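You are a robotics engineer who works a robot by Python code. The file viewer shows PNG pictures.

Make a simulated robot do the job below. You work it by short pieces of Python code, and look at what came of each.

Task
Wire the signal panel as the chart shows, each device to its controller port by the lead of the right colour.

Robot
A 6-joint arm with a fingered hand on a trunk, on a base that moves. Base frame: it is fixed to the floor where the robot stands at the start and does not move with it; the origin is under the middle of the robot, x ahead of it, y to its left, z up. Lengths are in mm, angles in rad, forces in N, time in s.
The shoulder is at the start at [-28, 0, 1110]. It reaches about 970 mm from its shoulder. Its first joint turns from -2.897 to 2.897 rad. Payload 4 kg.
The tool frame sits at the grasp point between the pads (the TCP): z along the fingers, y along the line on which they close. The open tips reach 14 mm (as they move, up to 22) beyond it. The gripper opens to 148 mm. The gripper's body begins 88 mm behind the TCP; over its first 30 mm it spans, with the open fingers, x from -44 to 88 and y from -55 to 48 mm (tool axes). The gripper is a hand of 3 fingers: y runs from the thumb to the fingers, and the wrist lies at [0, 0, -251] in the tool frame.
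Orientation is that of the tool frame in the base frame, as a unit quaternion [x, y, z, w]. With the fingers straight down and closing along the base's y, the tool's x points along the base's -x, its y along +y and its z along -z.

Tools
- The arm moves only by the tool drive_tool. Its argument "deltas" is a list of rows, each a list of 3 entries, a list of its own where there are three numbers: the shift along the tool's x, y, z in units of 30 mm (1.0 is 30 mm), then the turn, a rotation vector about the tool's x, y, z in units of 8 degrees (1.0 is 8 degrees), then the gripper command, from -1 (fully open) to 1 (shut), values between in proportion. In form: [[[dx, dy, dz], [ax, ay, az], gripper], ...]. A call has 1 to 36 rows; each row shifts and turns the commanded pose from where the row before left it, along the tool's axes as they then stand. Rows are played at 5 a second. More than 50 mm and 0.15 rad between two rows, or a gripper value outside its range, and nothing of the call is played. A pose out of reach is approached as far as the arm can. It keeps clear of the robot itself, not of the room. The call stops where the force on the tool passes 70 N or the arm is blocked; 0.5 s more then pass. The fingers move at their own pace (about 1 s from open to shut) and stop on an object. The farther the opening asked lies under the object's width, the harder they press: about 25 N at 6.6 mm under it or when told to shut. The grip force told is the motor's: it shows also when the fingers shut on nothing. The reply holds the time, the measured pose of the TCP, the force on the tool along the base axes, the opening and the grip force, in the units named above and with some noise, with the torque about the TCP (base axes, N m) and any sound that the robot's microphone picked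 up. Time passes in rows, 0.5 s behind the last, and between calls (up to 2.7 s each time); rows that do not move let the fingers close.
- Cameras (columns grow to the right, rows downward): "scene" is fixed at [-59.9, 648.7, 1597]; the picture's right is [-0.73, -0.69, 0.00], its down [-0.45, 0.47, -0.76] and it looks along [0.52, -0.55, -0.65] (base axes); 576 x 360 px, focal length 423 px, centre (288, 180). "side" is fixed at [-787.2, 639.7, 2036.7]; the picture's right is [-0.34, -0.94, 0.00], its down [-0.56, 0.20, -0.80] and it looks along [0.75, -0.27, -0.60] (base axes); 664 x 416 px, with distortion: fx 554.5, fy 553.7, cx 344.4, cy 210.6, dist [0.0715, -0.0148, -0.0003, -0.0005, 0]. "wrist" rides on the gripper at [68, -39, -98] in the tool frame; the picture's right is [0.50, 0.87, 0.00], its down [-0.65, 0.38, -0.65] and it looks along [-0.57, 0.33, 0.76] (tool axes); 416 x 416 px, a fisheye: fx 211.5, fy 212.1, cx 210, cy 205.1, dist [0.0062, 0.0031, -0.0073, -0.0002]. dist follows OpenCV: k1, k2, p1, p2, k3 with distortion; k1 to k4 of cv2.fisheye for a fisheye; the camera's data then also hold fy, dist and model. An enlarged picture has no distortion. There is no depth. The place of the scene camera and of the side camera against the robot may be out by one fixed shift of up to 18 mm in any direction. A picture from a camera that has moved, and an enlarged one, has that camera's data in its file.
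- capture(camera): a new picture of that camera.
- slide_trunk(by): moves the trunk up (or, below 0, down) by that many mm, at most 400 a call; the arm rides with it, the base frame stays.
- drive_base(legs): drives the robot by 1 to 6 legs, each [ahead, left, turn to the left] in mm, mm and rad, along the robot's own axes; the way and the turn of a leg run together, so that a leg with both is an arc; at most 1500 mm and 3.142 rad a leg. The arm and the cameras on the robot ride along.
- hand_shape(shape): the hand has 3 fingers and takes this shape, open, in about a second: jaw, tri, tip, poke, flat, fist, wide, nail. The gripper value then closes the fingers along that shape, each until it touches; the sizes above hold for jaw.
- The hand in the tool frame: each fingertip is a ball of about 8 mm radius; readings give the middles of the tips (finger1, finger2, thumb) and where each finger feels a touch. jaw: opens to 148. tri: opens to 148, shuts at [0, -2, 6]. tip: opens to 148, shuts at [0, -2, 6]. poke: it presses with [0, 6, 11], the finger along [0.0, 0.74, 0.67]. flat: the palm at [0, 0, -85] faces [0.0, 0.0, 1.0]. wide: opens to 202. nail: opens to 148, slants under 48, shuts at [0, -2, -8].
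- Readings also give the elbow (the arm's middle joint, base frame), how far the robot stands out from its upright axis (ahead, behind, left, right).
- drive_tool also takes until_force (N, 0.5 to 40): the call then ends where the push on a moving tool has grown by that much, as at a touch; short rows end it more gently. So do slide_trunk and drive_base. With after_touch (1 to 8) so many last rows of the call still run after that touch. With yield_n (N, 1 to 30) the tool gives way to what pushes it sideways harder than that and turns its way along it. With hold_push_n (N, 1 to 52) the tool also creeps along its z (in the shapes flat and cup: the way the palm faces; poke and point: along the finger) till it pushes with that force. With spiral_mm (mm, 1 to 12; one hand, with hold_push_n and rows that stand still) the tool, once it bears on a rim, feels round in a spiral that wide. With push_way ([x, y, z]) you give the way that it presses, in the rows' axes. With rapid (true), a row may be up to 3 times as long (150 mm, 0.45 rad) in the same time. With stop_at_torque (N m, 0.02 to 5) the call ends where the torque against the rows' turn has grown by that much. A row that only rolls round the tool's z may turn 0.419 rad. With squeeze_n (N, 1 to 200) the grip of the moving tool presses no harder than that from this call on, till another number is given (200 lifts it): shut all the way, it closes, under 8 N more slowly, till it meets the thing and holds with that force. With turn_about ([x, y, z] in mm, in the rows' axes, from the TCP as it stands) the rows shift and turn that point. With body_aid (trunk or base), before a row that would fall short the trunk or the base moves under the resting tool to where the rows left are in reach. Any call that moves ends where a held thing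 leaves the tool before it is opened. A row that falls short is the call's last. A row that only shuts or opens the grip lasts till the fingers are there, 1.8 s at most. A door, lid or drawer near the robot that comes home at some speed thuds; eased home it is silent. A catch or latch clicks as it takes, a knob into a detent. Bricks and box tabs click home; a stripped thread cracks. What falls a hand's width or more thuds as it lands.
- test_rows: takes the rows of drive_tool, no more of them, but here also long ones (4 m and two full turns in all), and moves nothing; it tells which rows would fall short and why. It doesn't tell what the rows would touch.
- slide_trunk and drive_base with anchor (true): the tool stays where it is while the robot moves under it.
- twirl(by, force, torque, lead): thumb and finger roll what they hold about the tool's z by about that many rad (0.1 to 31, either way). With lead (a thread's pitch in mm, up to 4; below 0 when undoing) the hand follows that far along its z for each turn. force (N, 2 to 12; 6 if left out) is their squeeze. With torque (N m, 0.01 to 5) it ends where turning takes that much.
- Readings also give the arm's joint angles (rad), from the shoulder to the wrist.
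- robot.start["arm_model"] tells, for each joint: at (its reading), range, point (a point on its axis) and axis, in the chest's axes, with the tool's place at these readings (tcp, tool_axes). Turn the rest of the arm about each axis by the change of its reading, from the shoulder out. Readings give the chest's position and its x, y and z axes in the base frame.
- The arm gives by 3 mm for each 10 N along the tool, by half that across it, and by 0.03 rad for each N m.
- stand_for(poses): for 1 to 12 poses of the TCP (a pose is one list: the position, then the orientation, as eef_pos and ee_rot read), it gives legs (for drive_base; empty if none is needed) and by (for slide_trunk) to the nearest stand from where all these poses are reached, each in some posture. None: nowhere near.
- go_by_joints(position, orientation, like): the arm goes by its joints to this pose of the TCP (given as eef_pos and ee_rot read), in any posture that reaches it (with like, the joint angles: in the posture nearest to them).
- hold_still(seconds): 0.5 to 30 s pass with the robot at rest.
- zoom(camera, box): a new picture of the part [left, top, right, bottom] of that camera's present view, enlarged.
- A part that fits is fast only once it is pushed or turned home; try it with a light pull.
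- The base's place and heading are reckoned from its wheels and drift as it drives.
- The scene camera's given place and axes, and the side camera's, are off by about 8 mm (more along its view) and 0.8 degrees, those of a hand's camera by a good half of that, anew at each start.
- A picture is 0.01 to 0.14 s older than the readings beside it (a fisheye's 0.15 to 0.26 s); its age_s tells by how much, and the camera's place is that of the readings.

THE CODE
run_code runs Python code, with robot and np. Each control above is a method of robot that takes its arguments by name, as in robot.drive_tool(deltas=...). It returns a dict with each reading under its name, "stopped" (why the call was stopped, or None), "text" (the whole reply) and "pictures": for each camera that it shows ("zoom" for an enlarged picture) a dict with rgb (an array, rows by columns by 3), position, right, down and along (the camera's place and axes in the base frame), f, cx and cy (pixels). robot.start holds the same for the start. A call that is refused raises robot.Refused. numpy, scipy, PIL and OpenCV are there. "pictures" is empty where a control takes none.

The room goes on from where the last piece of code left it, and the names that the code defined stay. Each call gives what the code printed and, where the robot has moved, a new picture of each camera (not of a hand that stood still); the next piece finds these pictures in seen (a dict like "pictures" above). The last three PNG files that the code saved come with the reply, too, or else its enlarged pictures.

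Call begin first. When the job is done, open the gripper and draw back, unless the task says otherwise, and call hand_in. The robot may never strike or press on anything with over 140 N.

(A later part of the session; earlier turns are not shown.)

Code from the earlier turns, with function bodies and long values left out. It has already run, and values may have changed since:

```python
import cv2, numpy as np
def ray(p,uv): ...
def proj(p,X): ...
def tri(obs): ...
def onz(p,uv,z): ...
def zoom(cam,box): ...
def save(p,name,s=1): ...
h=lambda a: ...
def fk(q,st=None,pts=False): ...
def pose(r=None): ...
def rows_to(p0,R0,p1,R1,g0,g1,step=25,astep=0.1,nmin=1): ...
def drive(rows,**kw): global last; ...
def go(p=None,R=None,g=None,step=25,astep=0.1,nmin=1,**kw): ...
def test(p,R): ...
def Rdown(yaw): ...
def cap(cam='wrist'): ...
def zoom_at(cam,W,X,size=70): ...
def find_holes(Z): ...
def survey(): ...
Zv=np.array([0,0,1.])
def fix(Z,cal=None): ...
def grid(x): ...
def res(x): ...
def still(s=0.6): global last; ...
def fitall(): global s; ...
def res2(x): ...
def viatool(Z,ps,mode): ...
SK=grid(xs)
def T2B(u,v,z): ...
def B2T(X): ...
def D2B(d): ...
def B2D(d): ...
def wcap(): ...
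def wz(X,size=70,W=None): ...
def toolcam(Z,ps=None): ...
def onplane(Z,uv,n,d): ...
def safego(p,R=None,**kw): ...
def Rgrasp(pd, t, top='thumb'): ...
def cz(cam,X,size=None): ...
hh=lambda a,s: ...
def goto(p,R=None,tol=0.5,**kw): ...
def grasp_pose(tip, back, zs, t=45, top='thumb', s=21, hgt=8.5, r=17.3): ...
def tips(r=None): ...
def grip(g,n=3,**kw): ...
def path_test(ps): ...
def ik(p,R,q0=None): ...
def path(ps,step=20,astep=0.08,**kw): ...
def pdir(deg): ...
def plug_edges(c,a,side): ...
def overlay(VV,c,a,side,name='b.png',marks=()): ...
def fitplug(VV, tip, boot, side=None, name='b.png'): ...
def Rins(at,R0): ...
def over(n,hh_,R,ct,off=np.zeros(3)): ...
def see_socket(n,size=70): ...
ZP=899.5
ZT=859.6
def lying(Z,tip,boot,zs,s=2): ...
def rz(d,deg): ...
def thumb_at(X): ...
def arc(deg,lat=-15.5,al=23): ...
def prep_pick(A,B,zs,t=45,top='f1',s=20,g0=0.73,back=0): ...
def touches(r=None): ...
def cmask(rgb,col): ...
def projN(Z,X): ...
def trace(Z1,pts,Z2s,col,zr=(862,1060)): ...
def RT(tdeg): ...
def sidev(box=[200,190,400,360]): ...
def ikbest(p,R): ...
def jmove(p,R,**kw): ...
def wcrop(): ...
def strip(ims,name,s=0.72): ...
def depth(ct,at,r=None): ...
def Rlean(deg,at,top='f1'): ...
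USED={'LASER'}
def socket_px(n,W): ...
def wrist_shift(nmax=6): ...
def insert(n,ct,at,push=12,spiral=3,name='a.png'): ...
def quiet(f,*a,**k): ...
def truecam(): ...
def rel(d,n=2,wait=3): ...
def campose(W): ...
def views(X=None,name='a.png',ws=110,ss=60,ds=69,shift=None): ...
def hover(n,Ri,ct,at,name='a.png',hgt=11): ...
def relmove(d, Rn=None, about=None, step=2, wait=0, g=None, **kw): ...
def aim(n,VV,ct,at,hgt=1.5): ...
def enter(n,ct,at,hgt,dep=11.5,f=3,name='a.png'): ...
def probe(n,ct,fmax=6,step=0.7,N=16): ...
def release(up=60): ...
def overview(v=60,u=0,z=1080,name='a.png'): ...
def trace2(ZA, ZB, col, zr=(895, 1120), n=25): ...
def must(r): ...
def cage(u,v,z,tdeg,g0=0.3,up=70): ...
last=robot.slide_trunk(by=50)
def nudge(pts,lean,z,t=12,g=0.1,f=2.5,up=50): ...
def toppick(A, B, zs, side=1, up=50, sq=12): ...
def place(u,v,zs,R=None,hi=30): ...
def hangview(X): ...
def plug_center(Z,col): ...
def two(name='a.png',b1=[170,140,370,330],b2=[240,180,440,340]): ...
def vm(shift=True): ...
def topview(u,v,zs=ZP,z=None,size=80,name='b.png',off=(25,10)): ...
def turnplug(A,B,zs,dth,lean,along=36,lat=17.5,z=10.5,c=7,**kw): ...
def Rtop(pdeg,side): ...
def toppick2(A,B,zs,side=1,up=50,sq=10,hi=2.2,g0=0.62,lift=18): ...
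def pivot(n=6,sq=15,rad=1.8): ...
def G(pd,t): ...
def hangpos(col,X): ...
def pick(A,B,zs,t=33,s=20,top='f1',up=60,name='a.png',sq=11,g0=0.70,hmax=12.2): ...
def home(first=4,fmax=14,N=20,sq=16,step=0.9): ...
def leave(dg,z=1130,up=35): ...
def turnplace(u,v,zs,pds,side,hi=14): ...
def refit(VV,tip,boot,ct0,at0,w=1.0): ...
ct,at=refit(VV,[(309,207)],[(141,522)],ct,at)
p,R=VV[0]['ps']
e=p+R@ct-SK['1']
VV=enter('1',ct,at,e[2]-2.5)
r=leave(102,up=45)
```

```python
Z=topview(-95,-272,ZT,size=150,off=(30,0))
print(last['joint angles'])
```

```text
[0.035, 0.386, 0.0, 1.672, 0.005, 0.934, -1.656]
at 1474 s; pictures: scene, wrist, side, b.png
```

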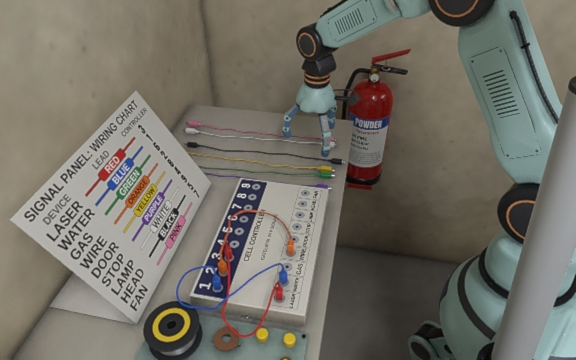

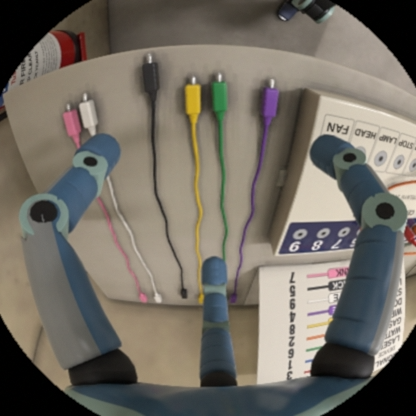

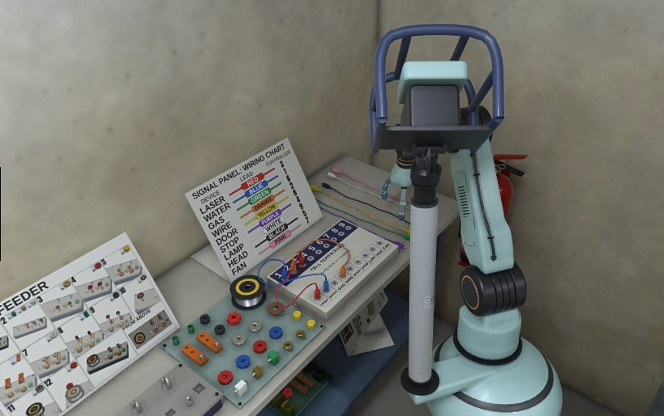

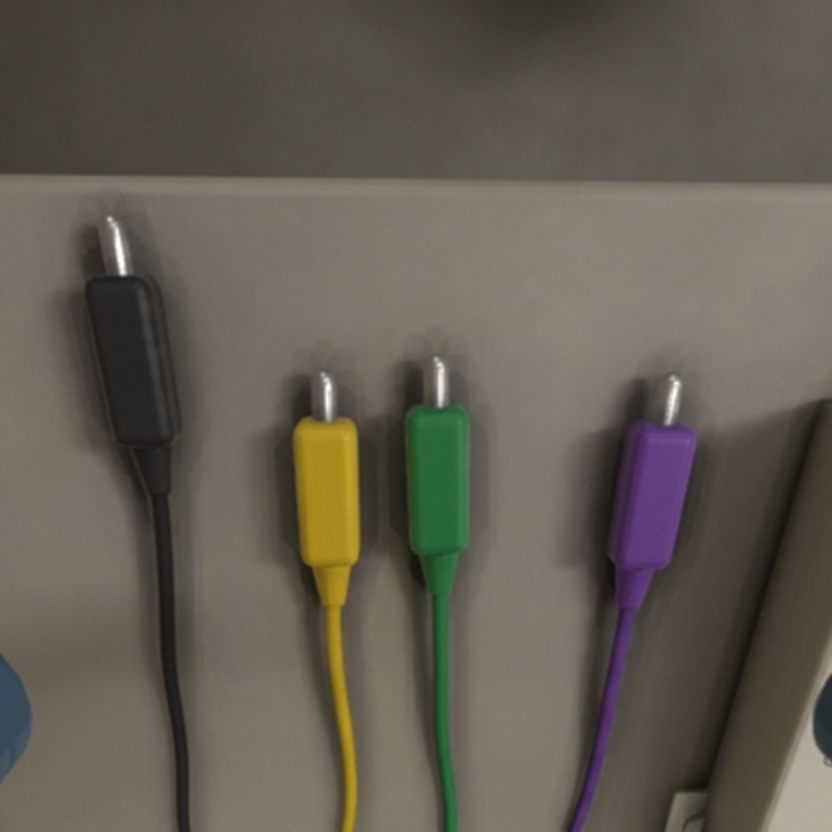

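```python
A,B=lying(Z,(437,356),(440,593),ZT); Ay,By=lying(Z,(324,371),(333,603),ZT)
m=B2T((A+B+Ay+By)/4)
a=nudge([(m[0]+3,m[1]),(m[0]+3,m[1]-14)],90,ZT+18)
Z=topview(-95,-272,ZT,size=150,off=(30,0))
```

```text
tip [-126.91 -267.31  866.4 ] boot [ -77.53 -264.56  866.4 ] len 49.5 dir -176.8
tip [-124.05 -291.8   866.4 ] boot [ -74.81 -292.05  866.4 ] len 49.2 dir 179.7
(array([ 0.06,  0.49,  0.  ,  1.85, -0.31,  0.55,  1.2 ]), np.float64(0.0))
[ -96.9  -278.15  877.95] [None, None, array([ -96.7, -283. ,  874.7])]
[ -97.83 -294.19  877.64] [] [0.4, 0.5, 0.4]
at 1497 s; pictures: scene, wrist, side, b.png
```

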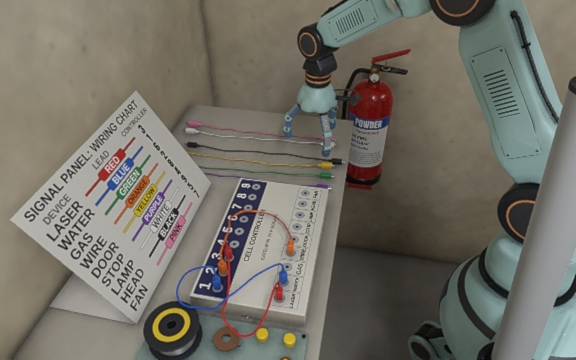

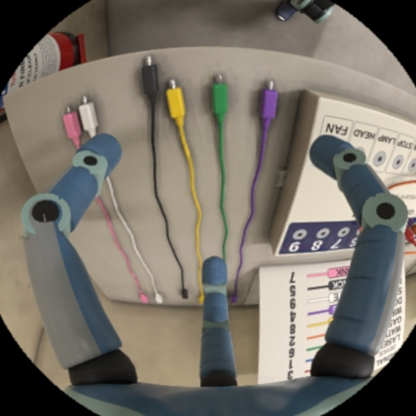

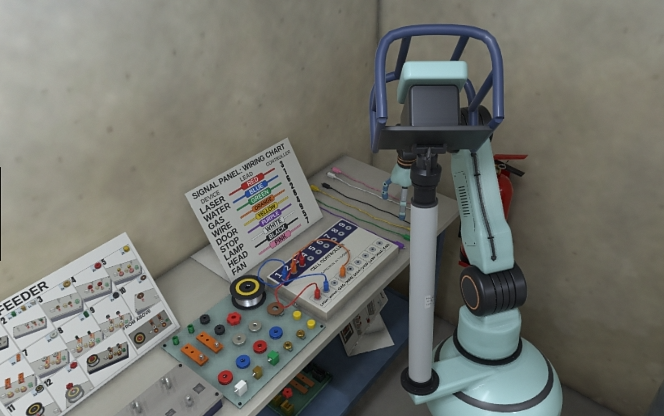

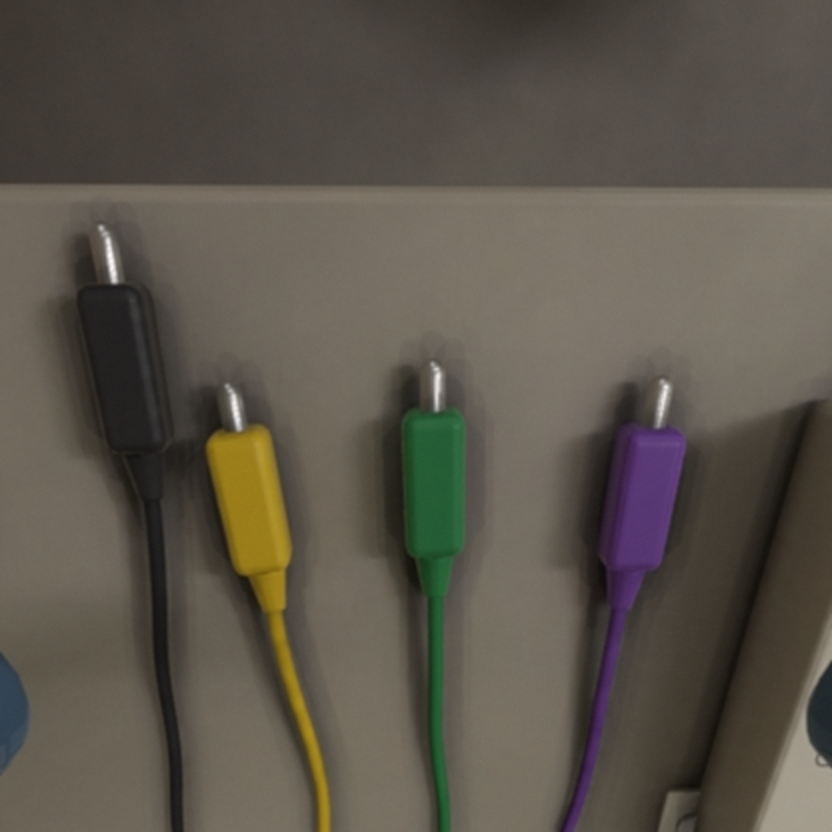

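```python
A,B=lying(Z,(432,360),(435,596),ZT)
pick(A,B,ZT,t=33,s=20,sq=11)
ps=[(T2B(-70,-262,950),G(178,20)),(T2B(-20,-255,1080),G(170,3)),(T2B(10,-245,1200),G(155,-10)),(T2B(0,-225,1315),G(135,-15)),(T2B(0,-215,1328),G(115,-8))]
r=must(path(ps,step=14)); print(r['grasp_force'],r['fingertips'],r.get('touch')); still(1.0)
a=zoom('scene',[170,0,380,200])['rgb']; save(a,'b.png',2)
```

```text
tip [-126.66 -267.18  866.4 ] boot [ -76.73 -264.67  866.4 ] len 50.0 dir -177.1
ik [-0.08  0.8   0.    1.39 -0.3   1.33 -2.48] 0.0
STOPPED: stopped in row 11: the force on the tool changed by as much as was asked; the commanded pose now lies on the row's line, as far along as the tool got
down [26.04  8.98  9.95] [None, None, array([ -96.3, -282.2,  858.9])] [1.0, 1.2, 0.4]
pinch 2.7 [np.float64(12.7), np.float64(10.3), np.float64(11.6)]
held 7.9 [[6.9, 4.5, 4.6], [-12.5, 8.2, 5.0], [0.2, -14.0, 5.1]] [[3.3, 5.9, 12.6], [-9.7, 2.7, 5.1], [-2.5, -8.8, 4.7]]
7.7 [[6.9, 4.5, 4.6], [-12.8, 7.4, 4.6], [0.2, -14.0, 5.1]] [[3.6, 3.9, 13.3], [-10.3, 3.0, 4.4], [-4.0, -8.5, 5.3]]
at 1522 s; pictures: scene, wrist, side, a.png, b.png
```

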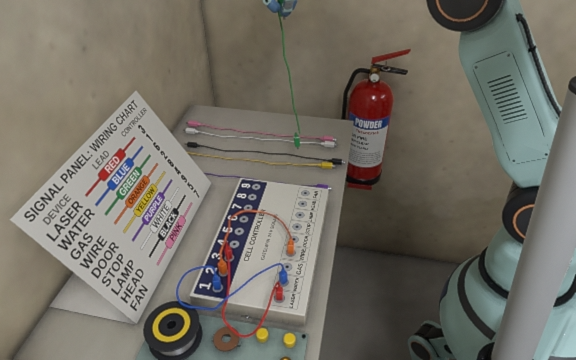

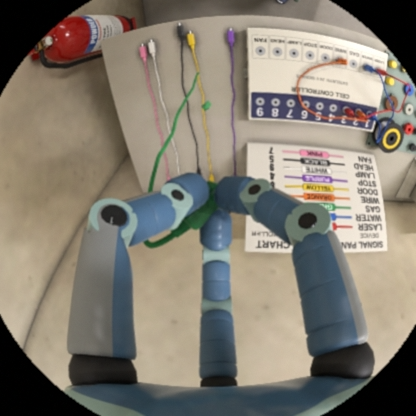

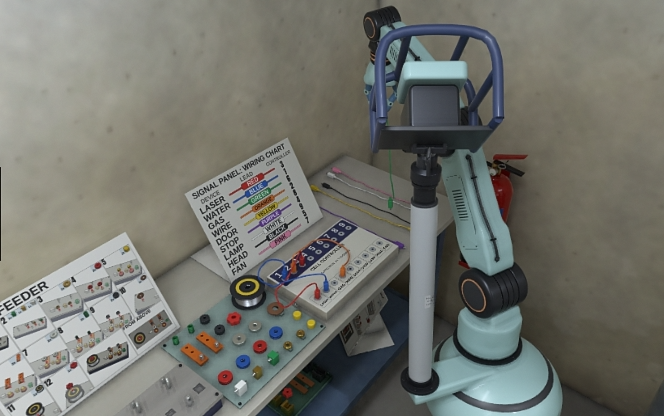

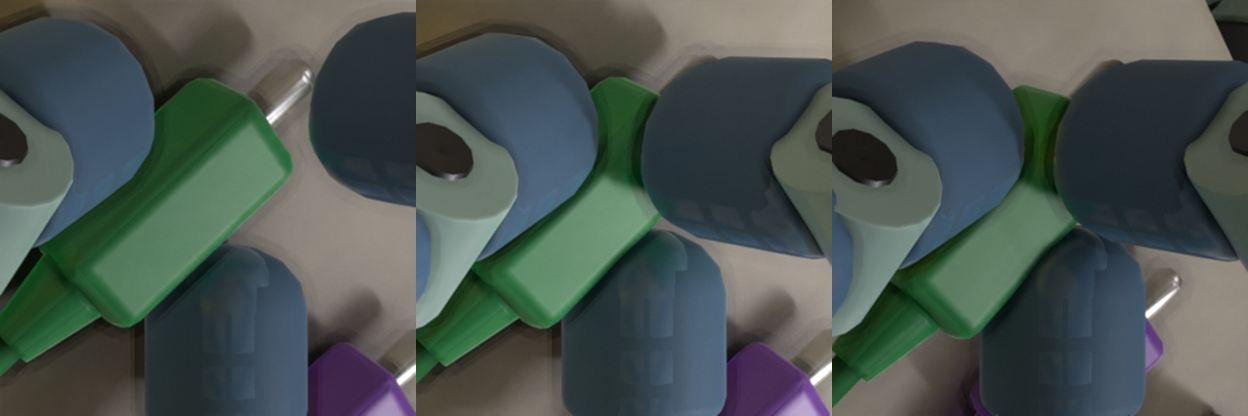

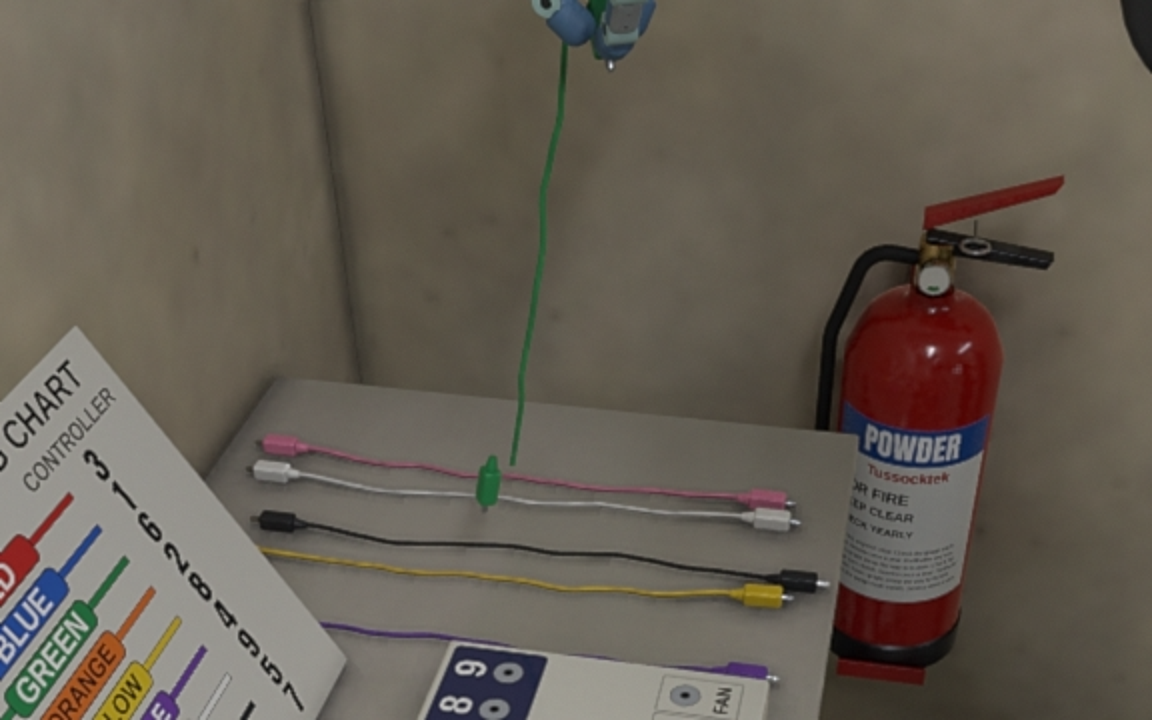

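```python
Rv=G(114,0)
r=must(path([(T2B(5,-105,1332),Rv)],step=6)); still(6)
print(last['grasp_force'],last['fingertips'])
Xc=hangpos('green',T2B(30,-165,950)); still(0.3); Xc2=hangpos('green',T2B(30,-165,950))
```

```text
7.6 [[6.9, 4.5, 4.6], [-12.8, 7.4, 4.6], [0.2, -14.0, 5.1]]
[ -33.18  -34.44 1076.45] [9.32, 9.32]
Traceback (most recent call last):
  File "code167", line 4, in <module>
    Xc=hangpos('green',T2B(30,-165,950)); still(0.3); Xc2=hangpos('green',T2B(30,-165,950))
                                          ~~~~~^^^^^
  File "code14", line 5, in still
    last=robot.hold_still(seconds=s); return last
Refused: 0.3 is not a number from 0.5 to 30
at 1538 s; pictures: scene, wrist, side, a.png
```

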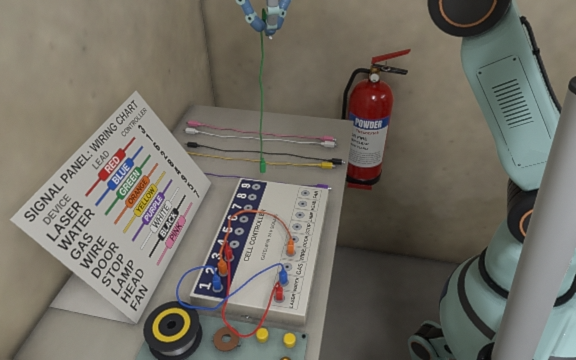

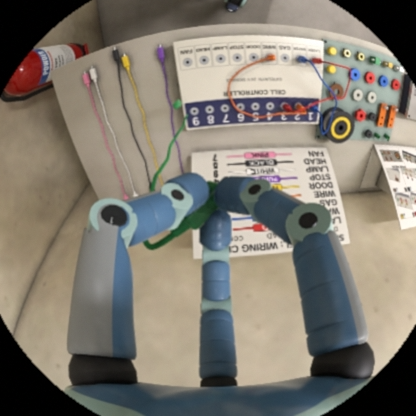

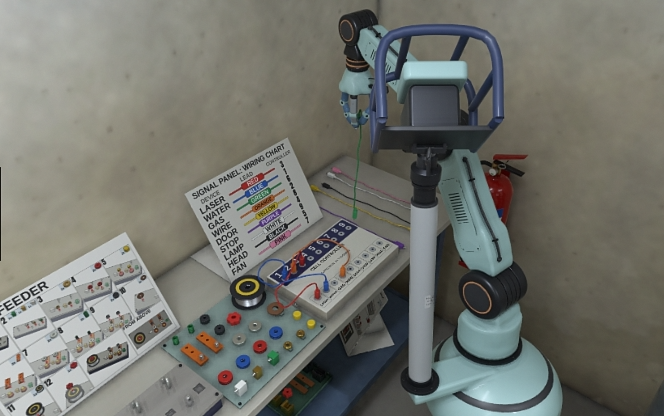

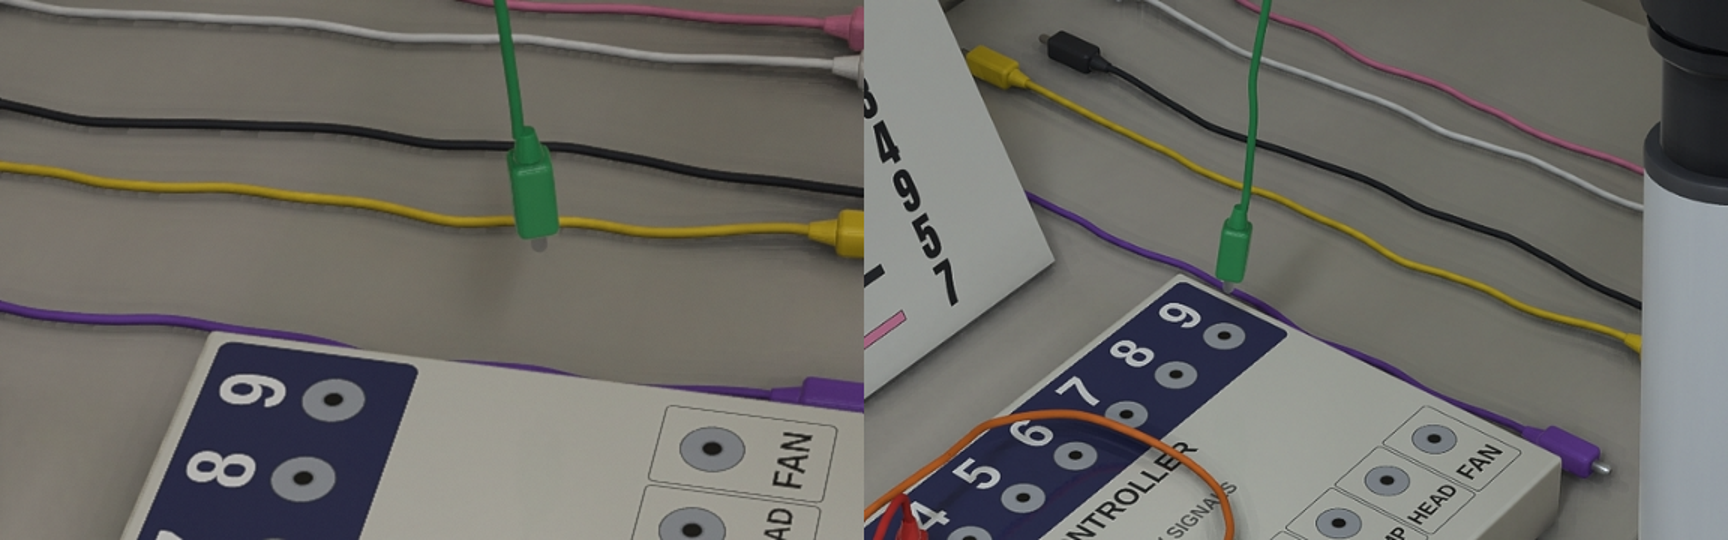

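```python
still(18)
print(last['grasp_force'],last['fingertips'])
Xc=hangpos('green',T2B(30,-165,950)); still(0.5); Xc2=hangpos('green',T2B(30,-165,950))
```

```text
7.8 [[6.9, 4.5, 4.6], [-12.8, 7.4, 4.6], [0.2, -14.0, 5.1]]
[  30.27 -167.68  958.12] [0.54, 0.54]
[  30.28 -167.72  958.07] [0.53, 0.53]
at 1559 s; pictures: scene, wrist, side, a.png
```

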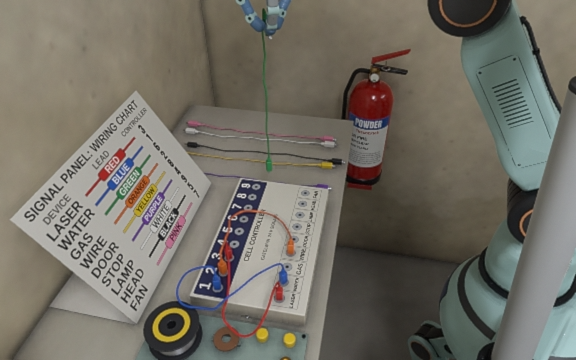

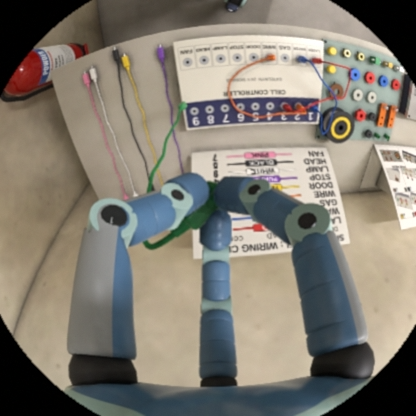

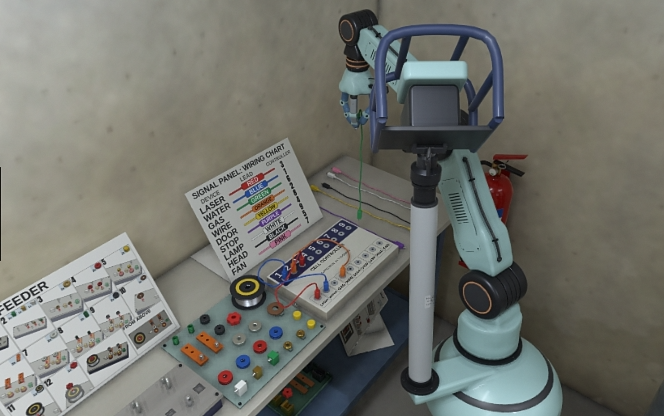

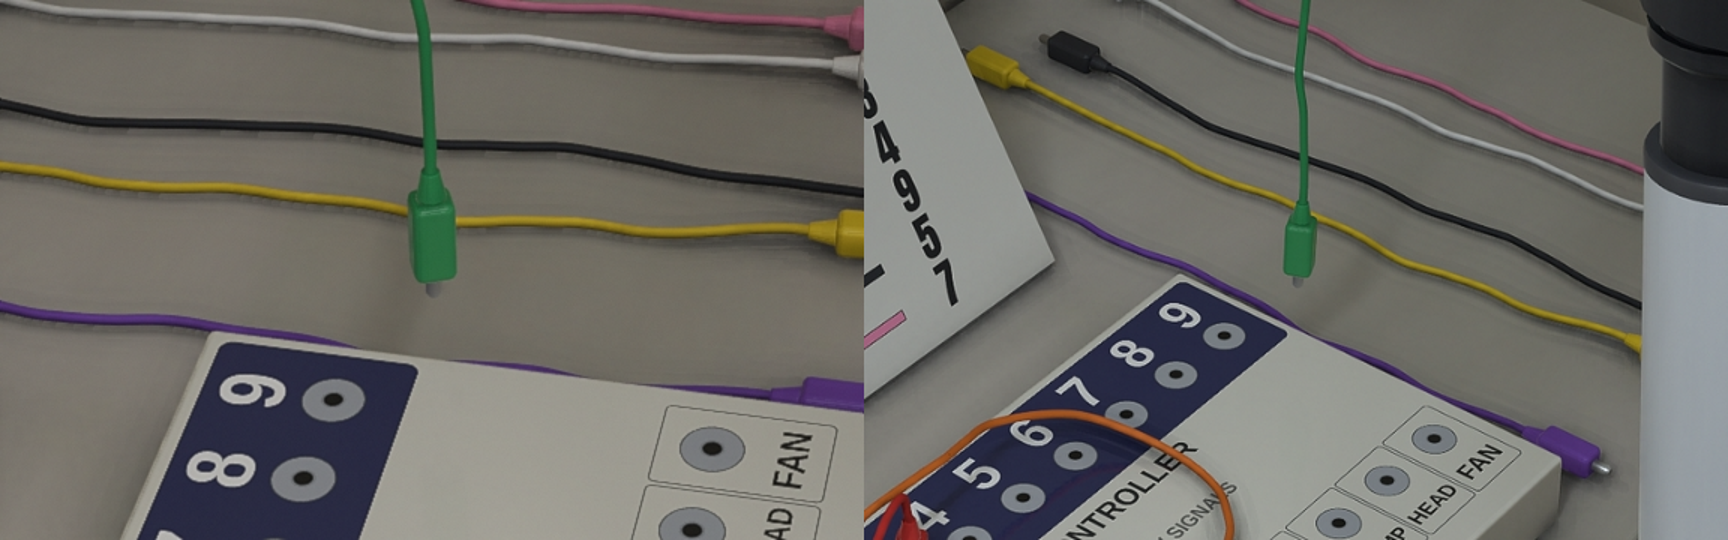

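```python
def laydown(Xc,tip,zs,pd,R,arc=[(35,-13),(75,-37),(125,-53),(163,-71)]):
    p0=pose()[0]; d=T2B(tip[0],tip[1],zs+25+1)-Xc; p1=p0+d
    must(path([(p0+d*[1,1,0],R),(p1,R)],step=4))
    r=must(path([(p1+pdir(pd)*a+Zv*z,R) for a,z in arc],step=9)); print(B2T(r['eef_pos']),r['grasp_force'],r.get('heard'))
laydown(Xc,(27,-160),ZP,114,Rv)
r=must(path([(T2B(-85,85,1190),G(122,0)),(T2B(-110,95,1100),G(130,0)),(T2B(-110,90,1000),G(133,0))],step=10,until_force=3))
print(r['grasp_force'],r.get('touch'),r.get('heard'))
two()
```

```text
[ -65.9    50.43 1228.7 ] 8.1 None
7.5 [[4.1, 3.0, 12.9], [-9.5, 2.6, 4.5], [-3.0, -8.6, 5.1]] None
at 1578 s; pictures: scene, wrist, side, a.png
```

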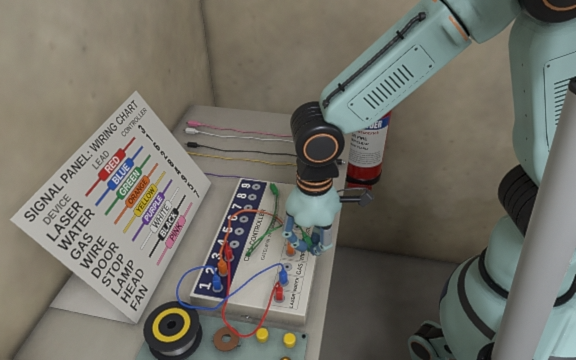

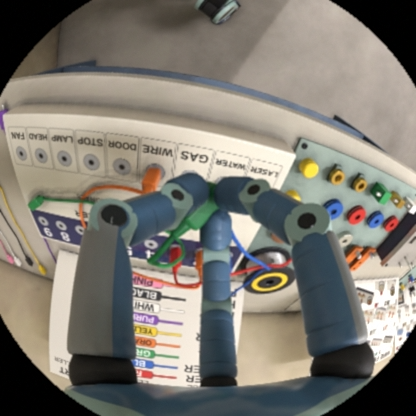

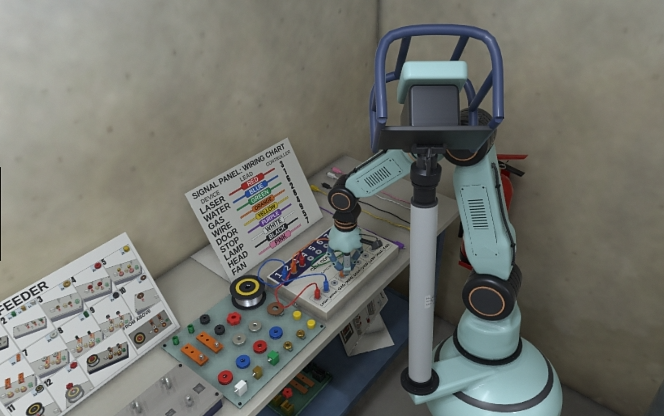

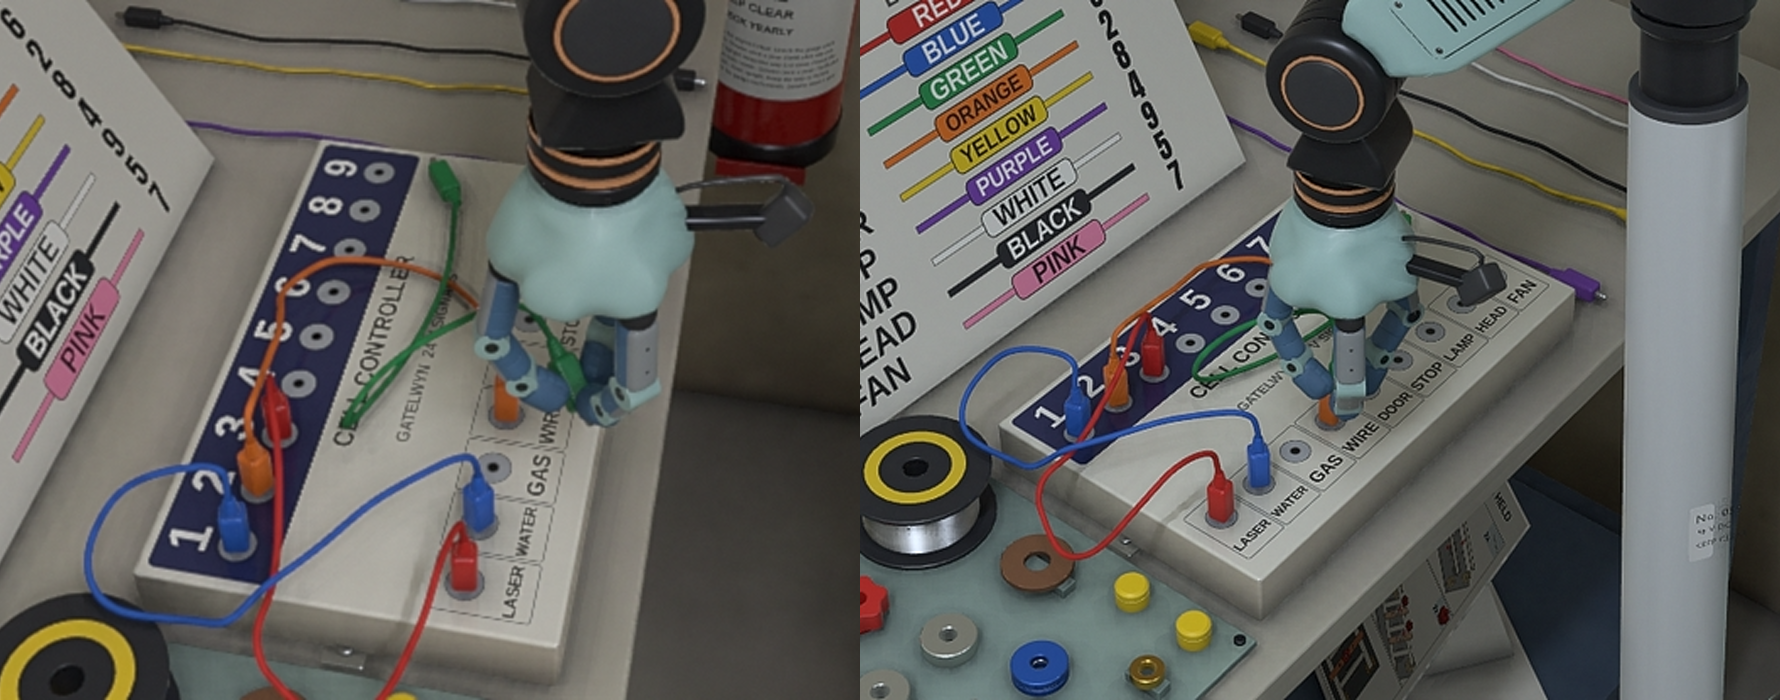

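```python
r=must(path([(T2B(-72,76,985),G(130,0))],step=8,until_force=3))
pivot(7,14,rad=2.6)
VV=vm()
```

```text
1.0 w 12.8 F 9.9 tips [[2.3, 0.8, 2.1], [-12.5, 7.7, 5.4], [-0.1, -13.4, 5.4]] touch [[-2.1, 1.2, 9.7], [-9.5, 2.5, 5.1], [-2.3, -9.8, 5.4]] wf [-0.1, 0.41, -0.26]
wrist shift [-1.28  0.26 -0.97] ['GAS', 'DOOR', 'STOP', 'LAMP', '4', '7'] res 0.1
marks [[[309, 207], [141, 522]], [[903, 425], [795, 56]], [[1500, 396], [1486, 116]]]
at 1582 s; pictures: scene, wrist, side, b.png, a.png
```

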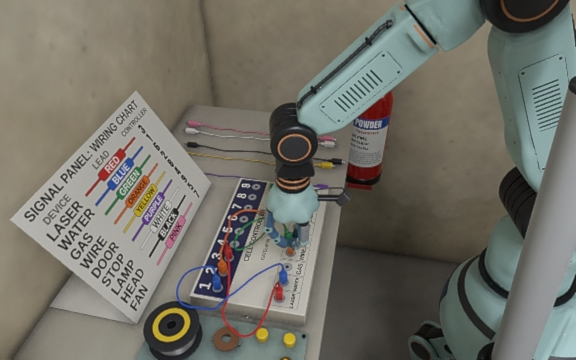

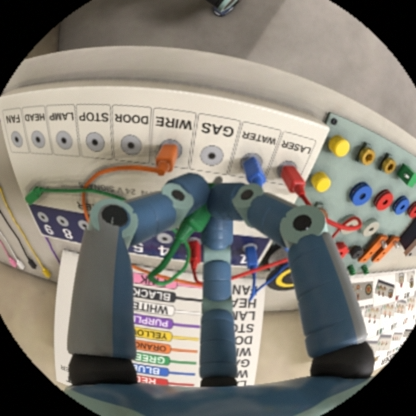

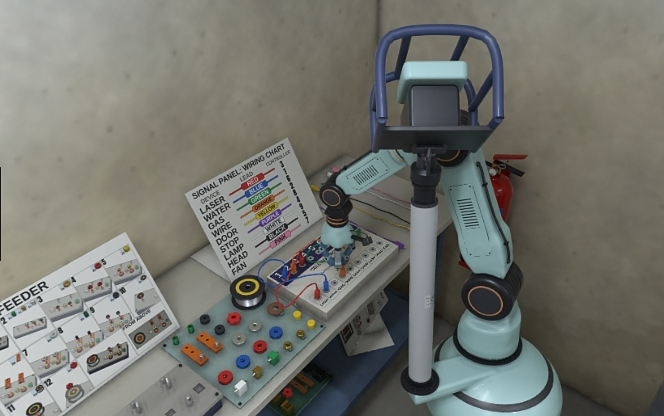

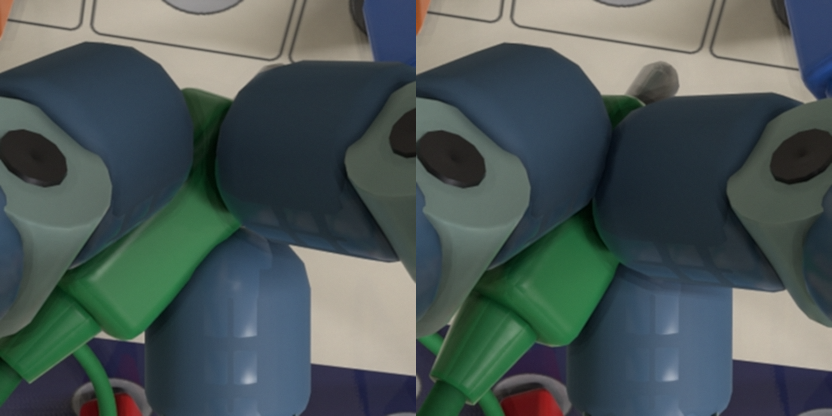

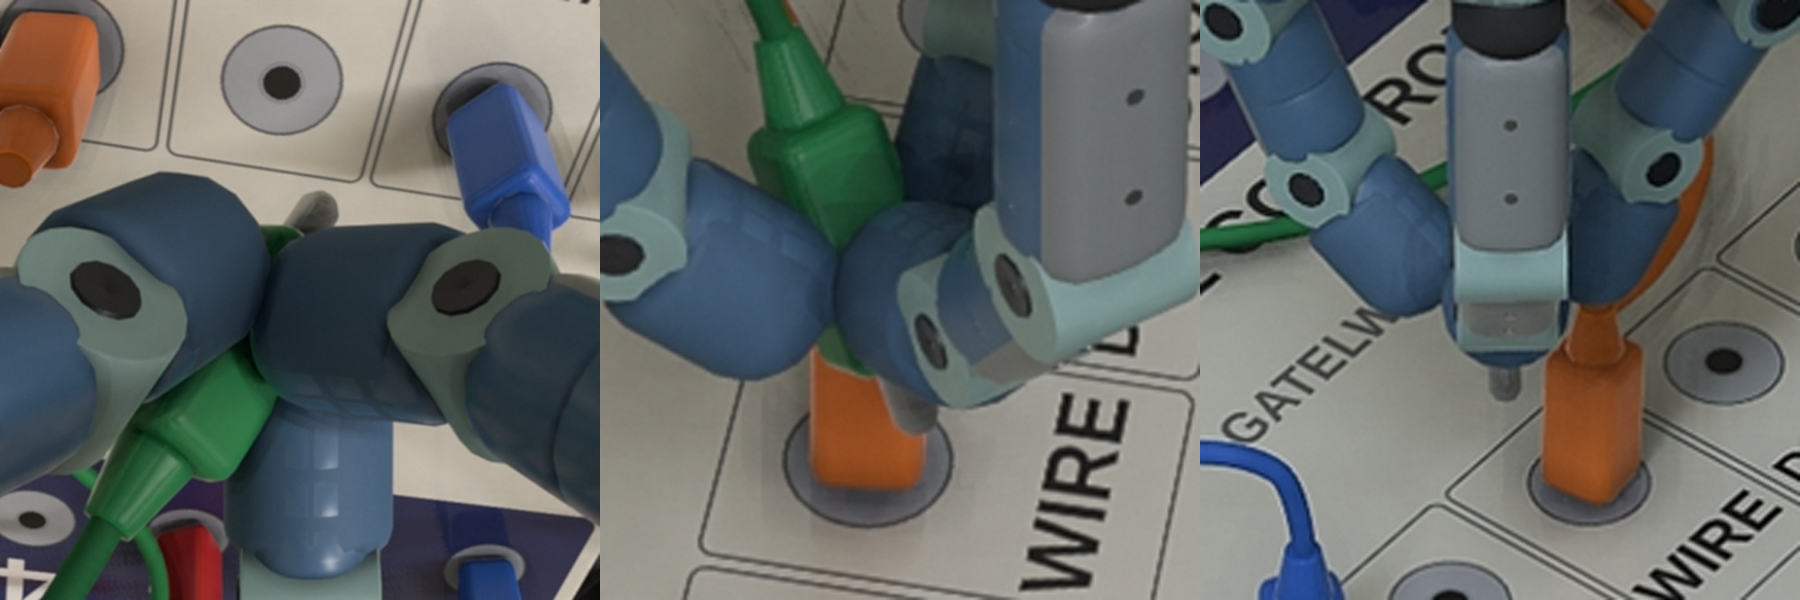

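```python
ct,at=fitplug(VV,[(320,210),(915,412),(1504,387)],[(111,523),(778,38)],name=None)
depth(ct,at)
def clear(ct,at):
    # height over the panel (when seated) of f1's ball centre and of its outer joint (approx.)
    f=np.array(last['fingertips'][0]); d=np.array([0.866,0.5,0]); j=f+d*21+np.array([0,0,-5])
    print('f1 ball height',round(-(f-ct)@at-7.5,1),'joint',round(-(j-ct)@at-7.5,1))
clear(ct,at)
for c_,a_ in (([4.08,1.94,28.83],[0.54,0.25,0.81]),([1.46,2.43,29.33],[0.49,0.28,0.83])): clear(np.array(c_),np.array(a_))
```

```text
tip(tool) [ 2.82  1.7  26.63] axis(tool) [0.54 0.27 0.8 ] alpha 36.8 | tip(table) [-76.42  78.36 958.04] axis [-0.41  0.43 -0.8 ] res 0.72
contacts (along from front face, above axis): [(8.8, 6.5), (16.1, 4.8), (15.3, 4.3)]
f1 ball height 12.7 joint 4.1
f1 ball height 15.4 joint 7.0
f1 ball height 15.1 joint 7.4
at 1582 s; pictures: none, as the robot has not moved
```

```python
for i in range(2):
    quiet(grip,1.0,4,squeeze_n=1.5); r=grip(1.0,5,squeeze_n=16)
VV=vm()
```

```text
1.0 w 13.0 F 11.1 tips [[1.6, 1.1, 0.6], [-12.1, 8.1, 5.8], [0.0, -13.0, 4.8]] touch [[-2.8, 1.4, 9.4], [-9.7, 2.9, 3.8], [-2.4, -9.2, 4.7]] wf [0.14, 0.17, 0.12]
1.0 w 11.3 F 10.8 tips [[0.6, 0.2, 1.5], [-12.0, 7.7, 5.3], [-0.4, -12.5, 4.8]] touch [[-2.8, 0.3, 8.8], [-9.9, 3.8, 5.7], [-2.0, -7.4, 5.4]] wf [-0.03, -0.02, -0.2]
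wrist shift [-1.27  0.26 -0.97] ['GAS', 'DOOR', 'STOP', 'LAMP', '4', '7'] res 0.12
marks [[[319, 210], [110, 526]], [[916, 418], [781, 38]], [[1504, 391], [1488, 104]]]
at 1587 s; pictures: scene, wrist, side, a.png
```

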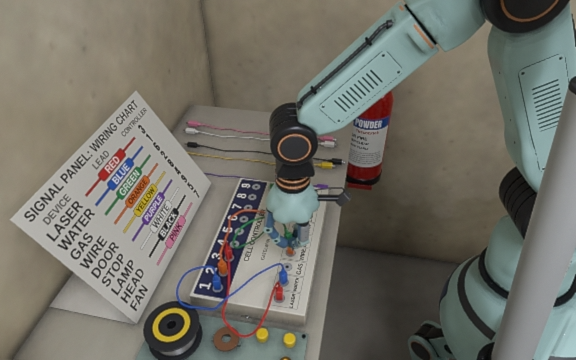

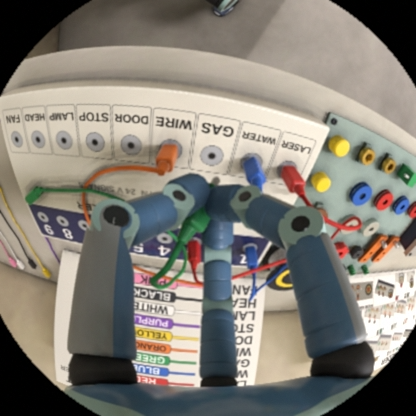

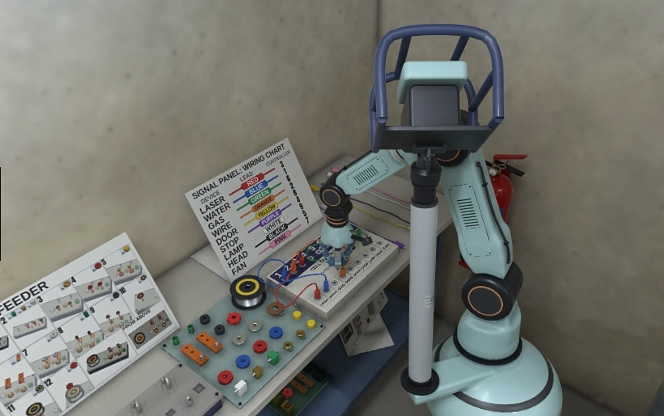

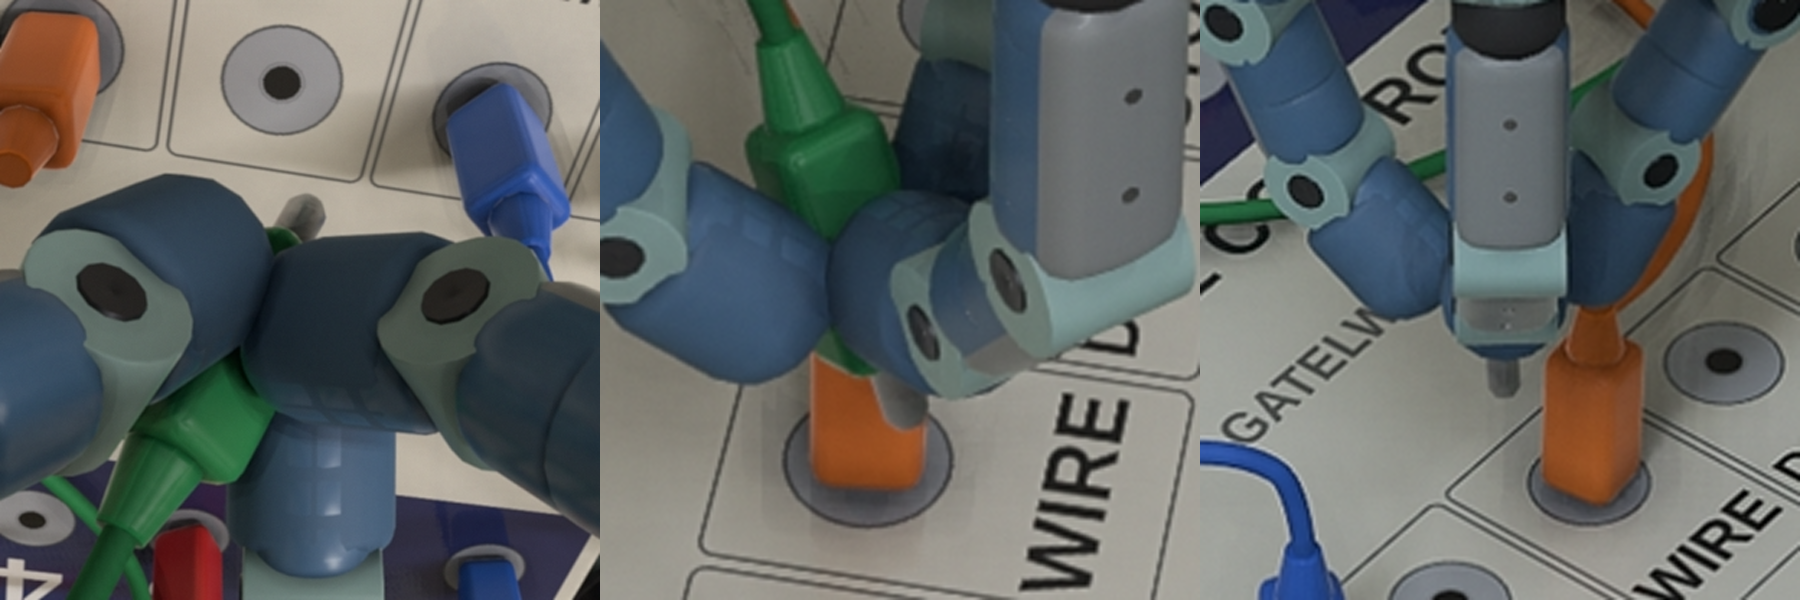

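```python
ct,at=fitplug(VV,[(307,213),(905,408),(1504,384)],[(121,531),(779,38)],name=None)
depth(ct,at); clear(ct,at)
Ri=Rlean(138,at)
r=must(path([(over('GAS',48,Ri,ct,D2B([-3,0,0])),Ri),(over('GAS',18,Ri,ct),Ri)],step=6,astep=0.1,until_force=3,squeeze_n=13))
VV=hover('GAS',Ri,ct,at)
```

```text
tip(tool) [ 1.08  0.85 27.54] axis(tool) [0.48 0.23 0.85] alpha 32.3 | tip(table) [-75.07  76.97 957.12] axis [-0.38  0.38 -0.85] res 0.5
contacts (along from front face, above axis): [(10.3, 6.9), (15.6, 5.0), (14.6, 5.9)]
f1 ball height 14.9 joint 7.9
wrist shift [0.22 0.7  0.33] ['GAS', 'DOOR', 'STOP', 'LAMP'] res 0.15
grip 6.3 [[-2.4, -4.5, 4.8], [-10.2, 2.4, 6.4], [-1.8, -9.1, 4.8]] tip-socket [-3.3  -0.69 13.59] axis [-0. -0. -1.]
marks [[[305, 221], [137, 512]], [[855, 344], [851, 85]], [[1489, 337], [1487, 128]]]
at 1592 s; pictures: scene, wrist, side, a.png
```

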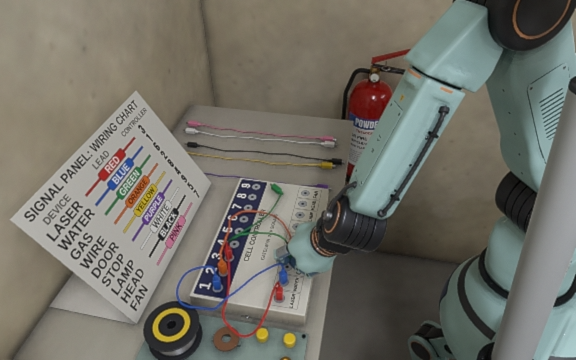

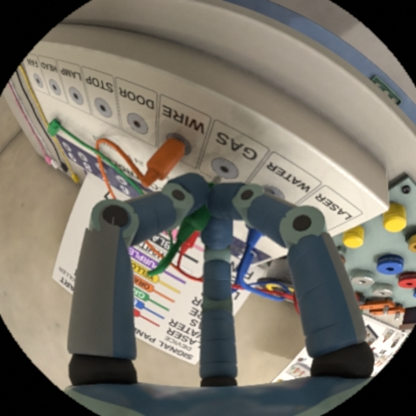

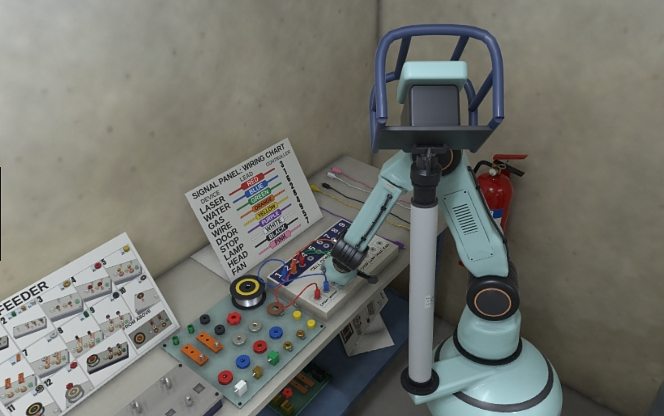

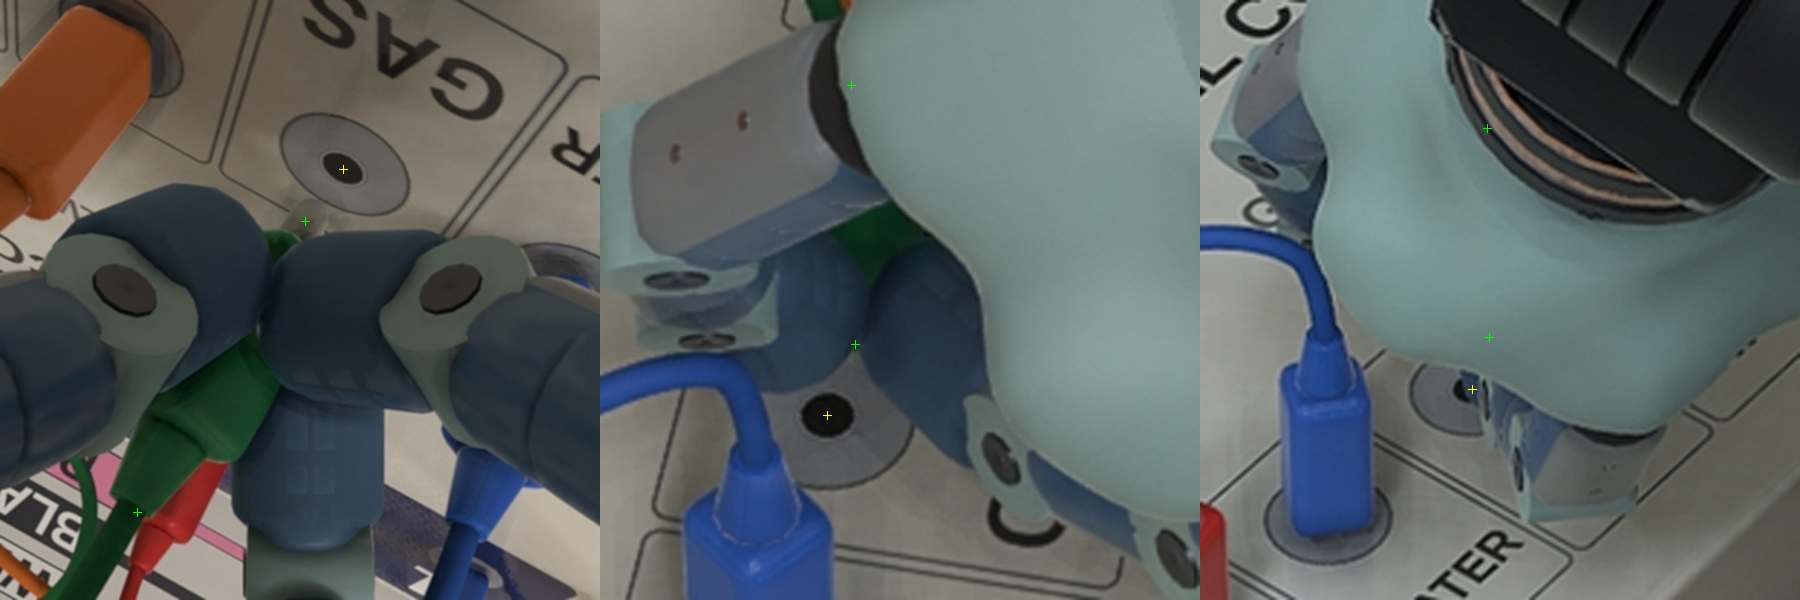

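```python
r=grip(1.0,4,squeeze_n=15)
VV=vm()
```

```text
1.0 w 11.3 F 10.3 tips [[-0.1, 0.9, 0.4], [-11.8, 7.9, 5.6], [-0.5, -12.8, 4.6]] touch [[-1.7, -2.3, 8.2], [-9.4, 2.9, 5.2], [-1.6, -9.6, 4.0]] wf [-0.12, -0.05, -0.26]
wrist shift [0.25 0.81 0.32] ['GAS', 'DOOR', 'STOP', 'LAMP'] res 0.14
marks [[[306, 213], [120, 533]], [[855, 344], [851, 85]], [[1489, 337], [1487, 129]]]
at 1593 s; pictures: scene, wrist, side, a.png
```

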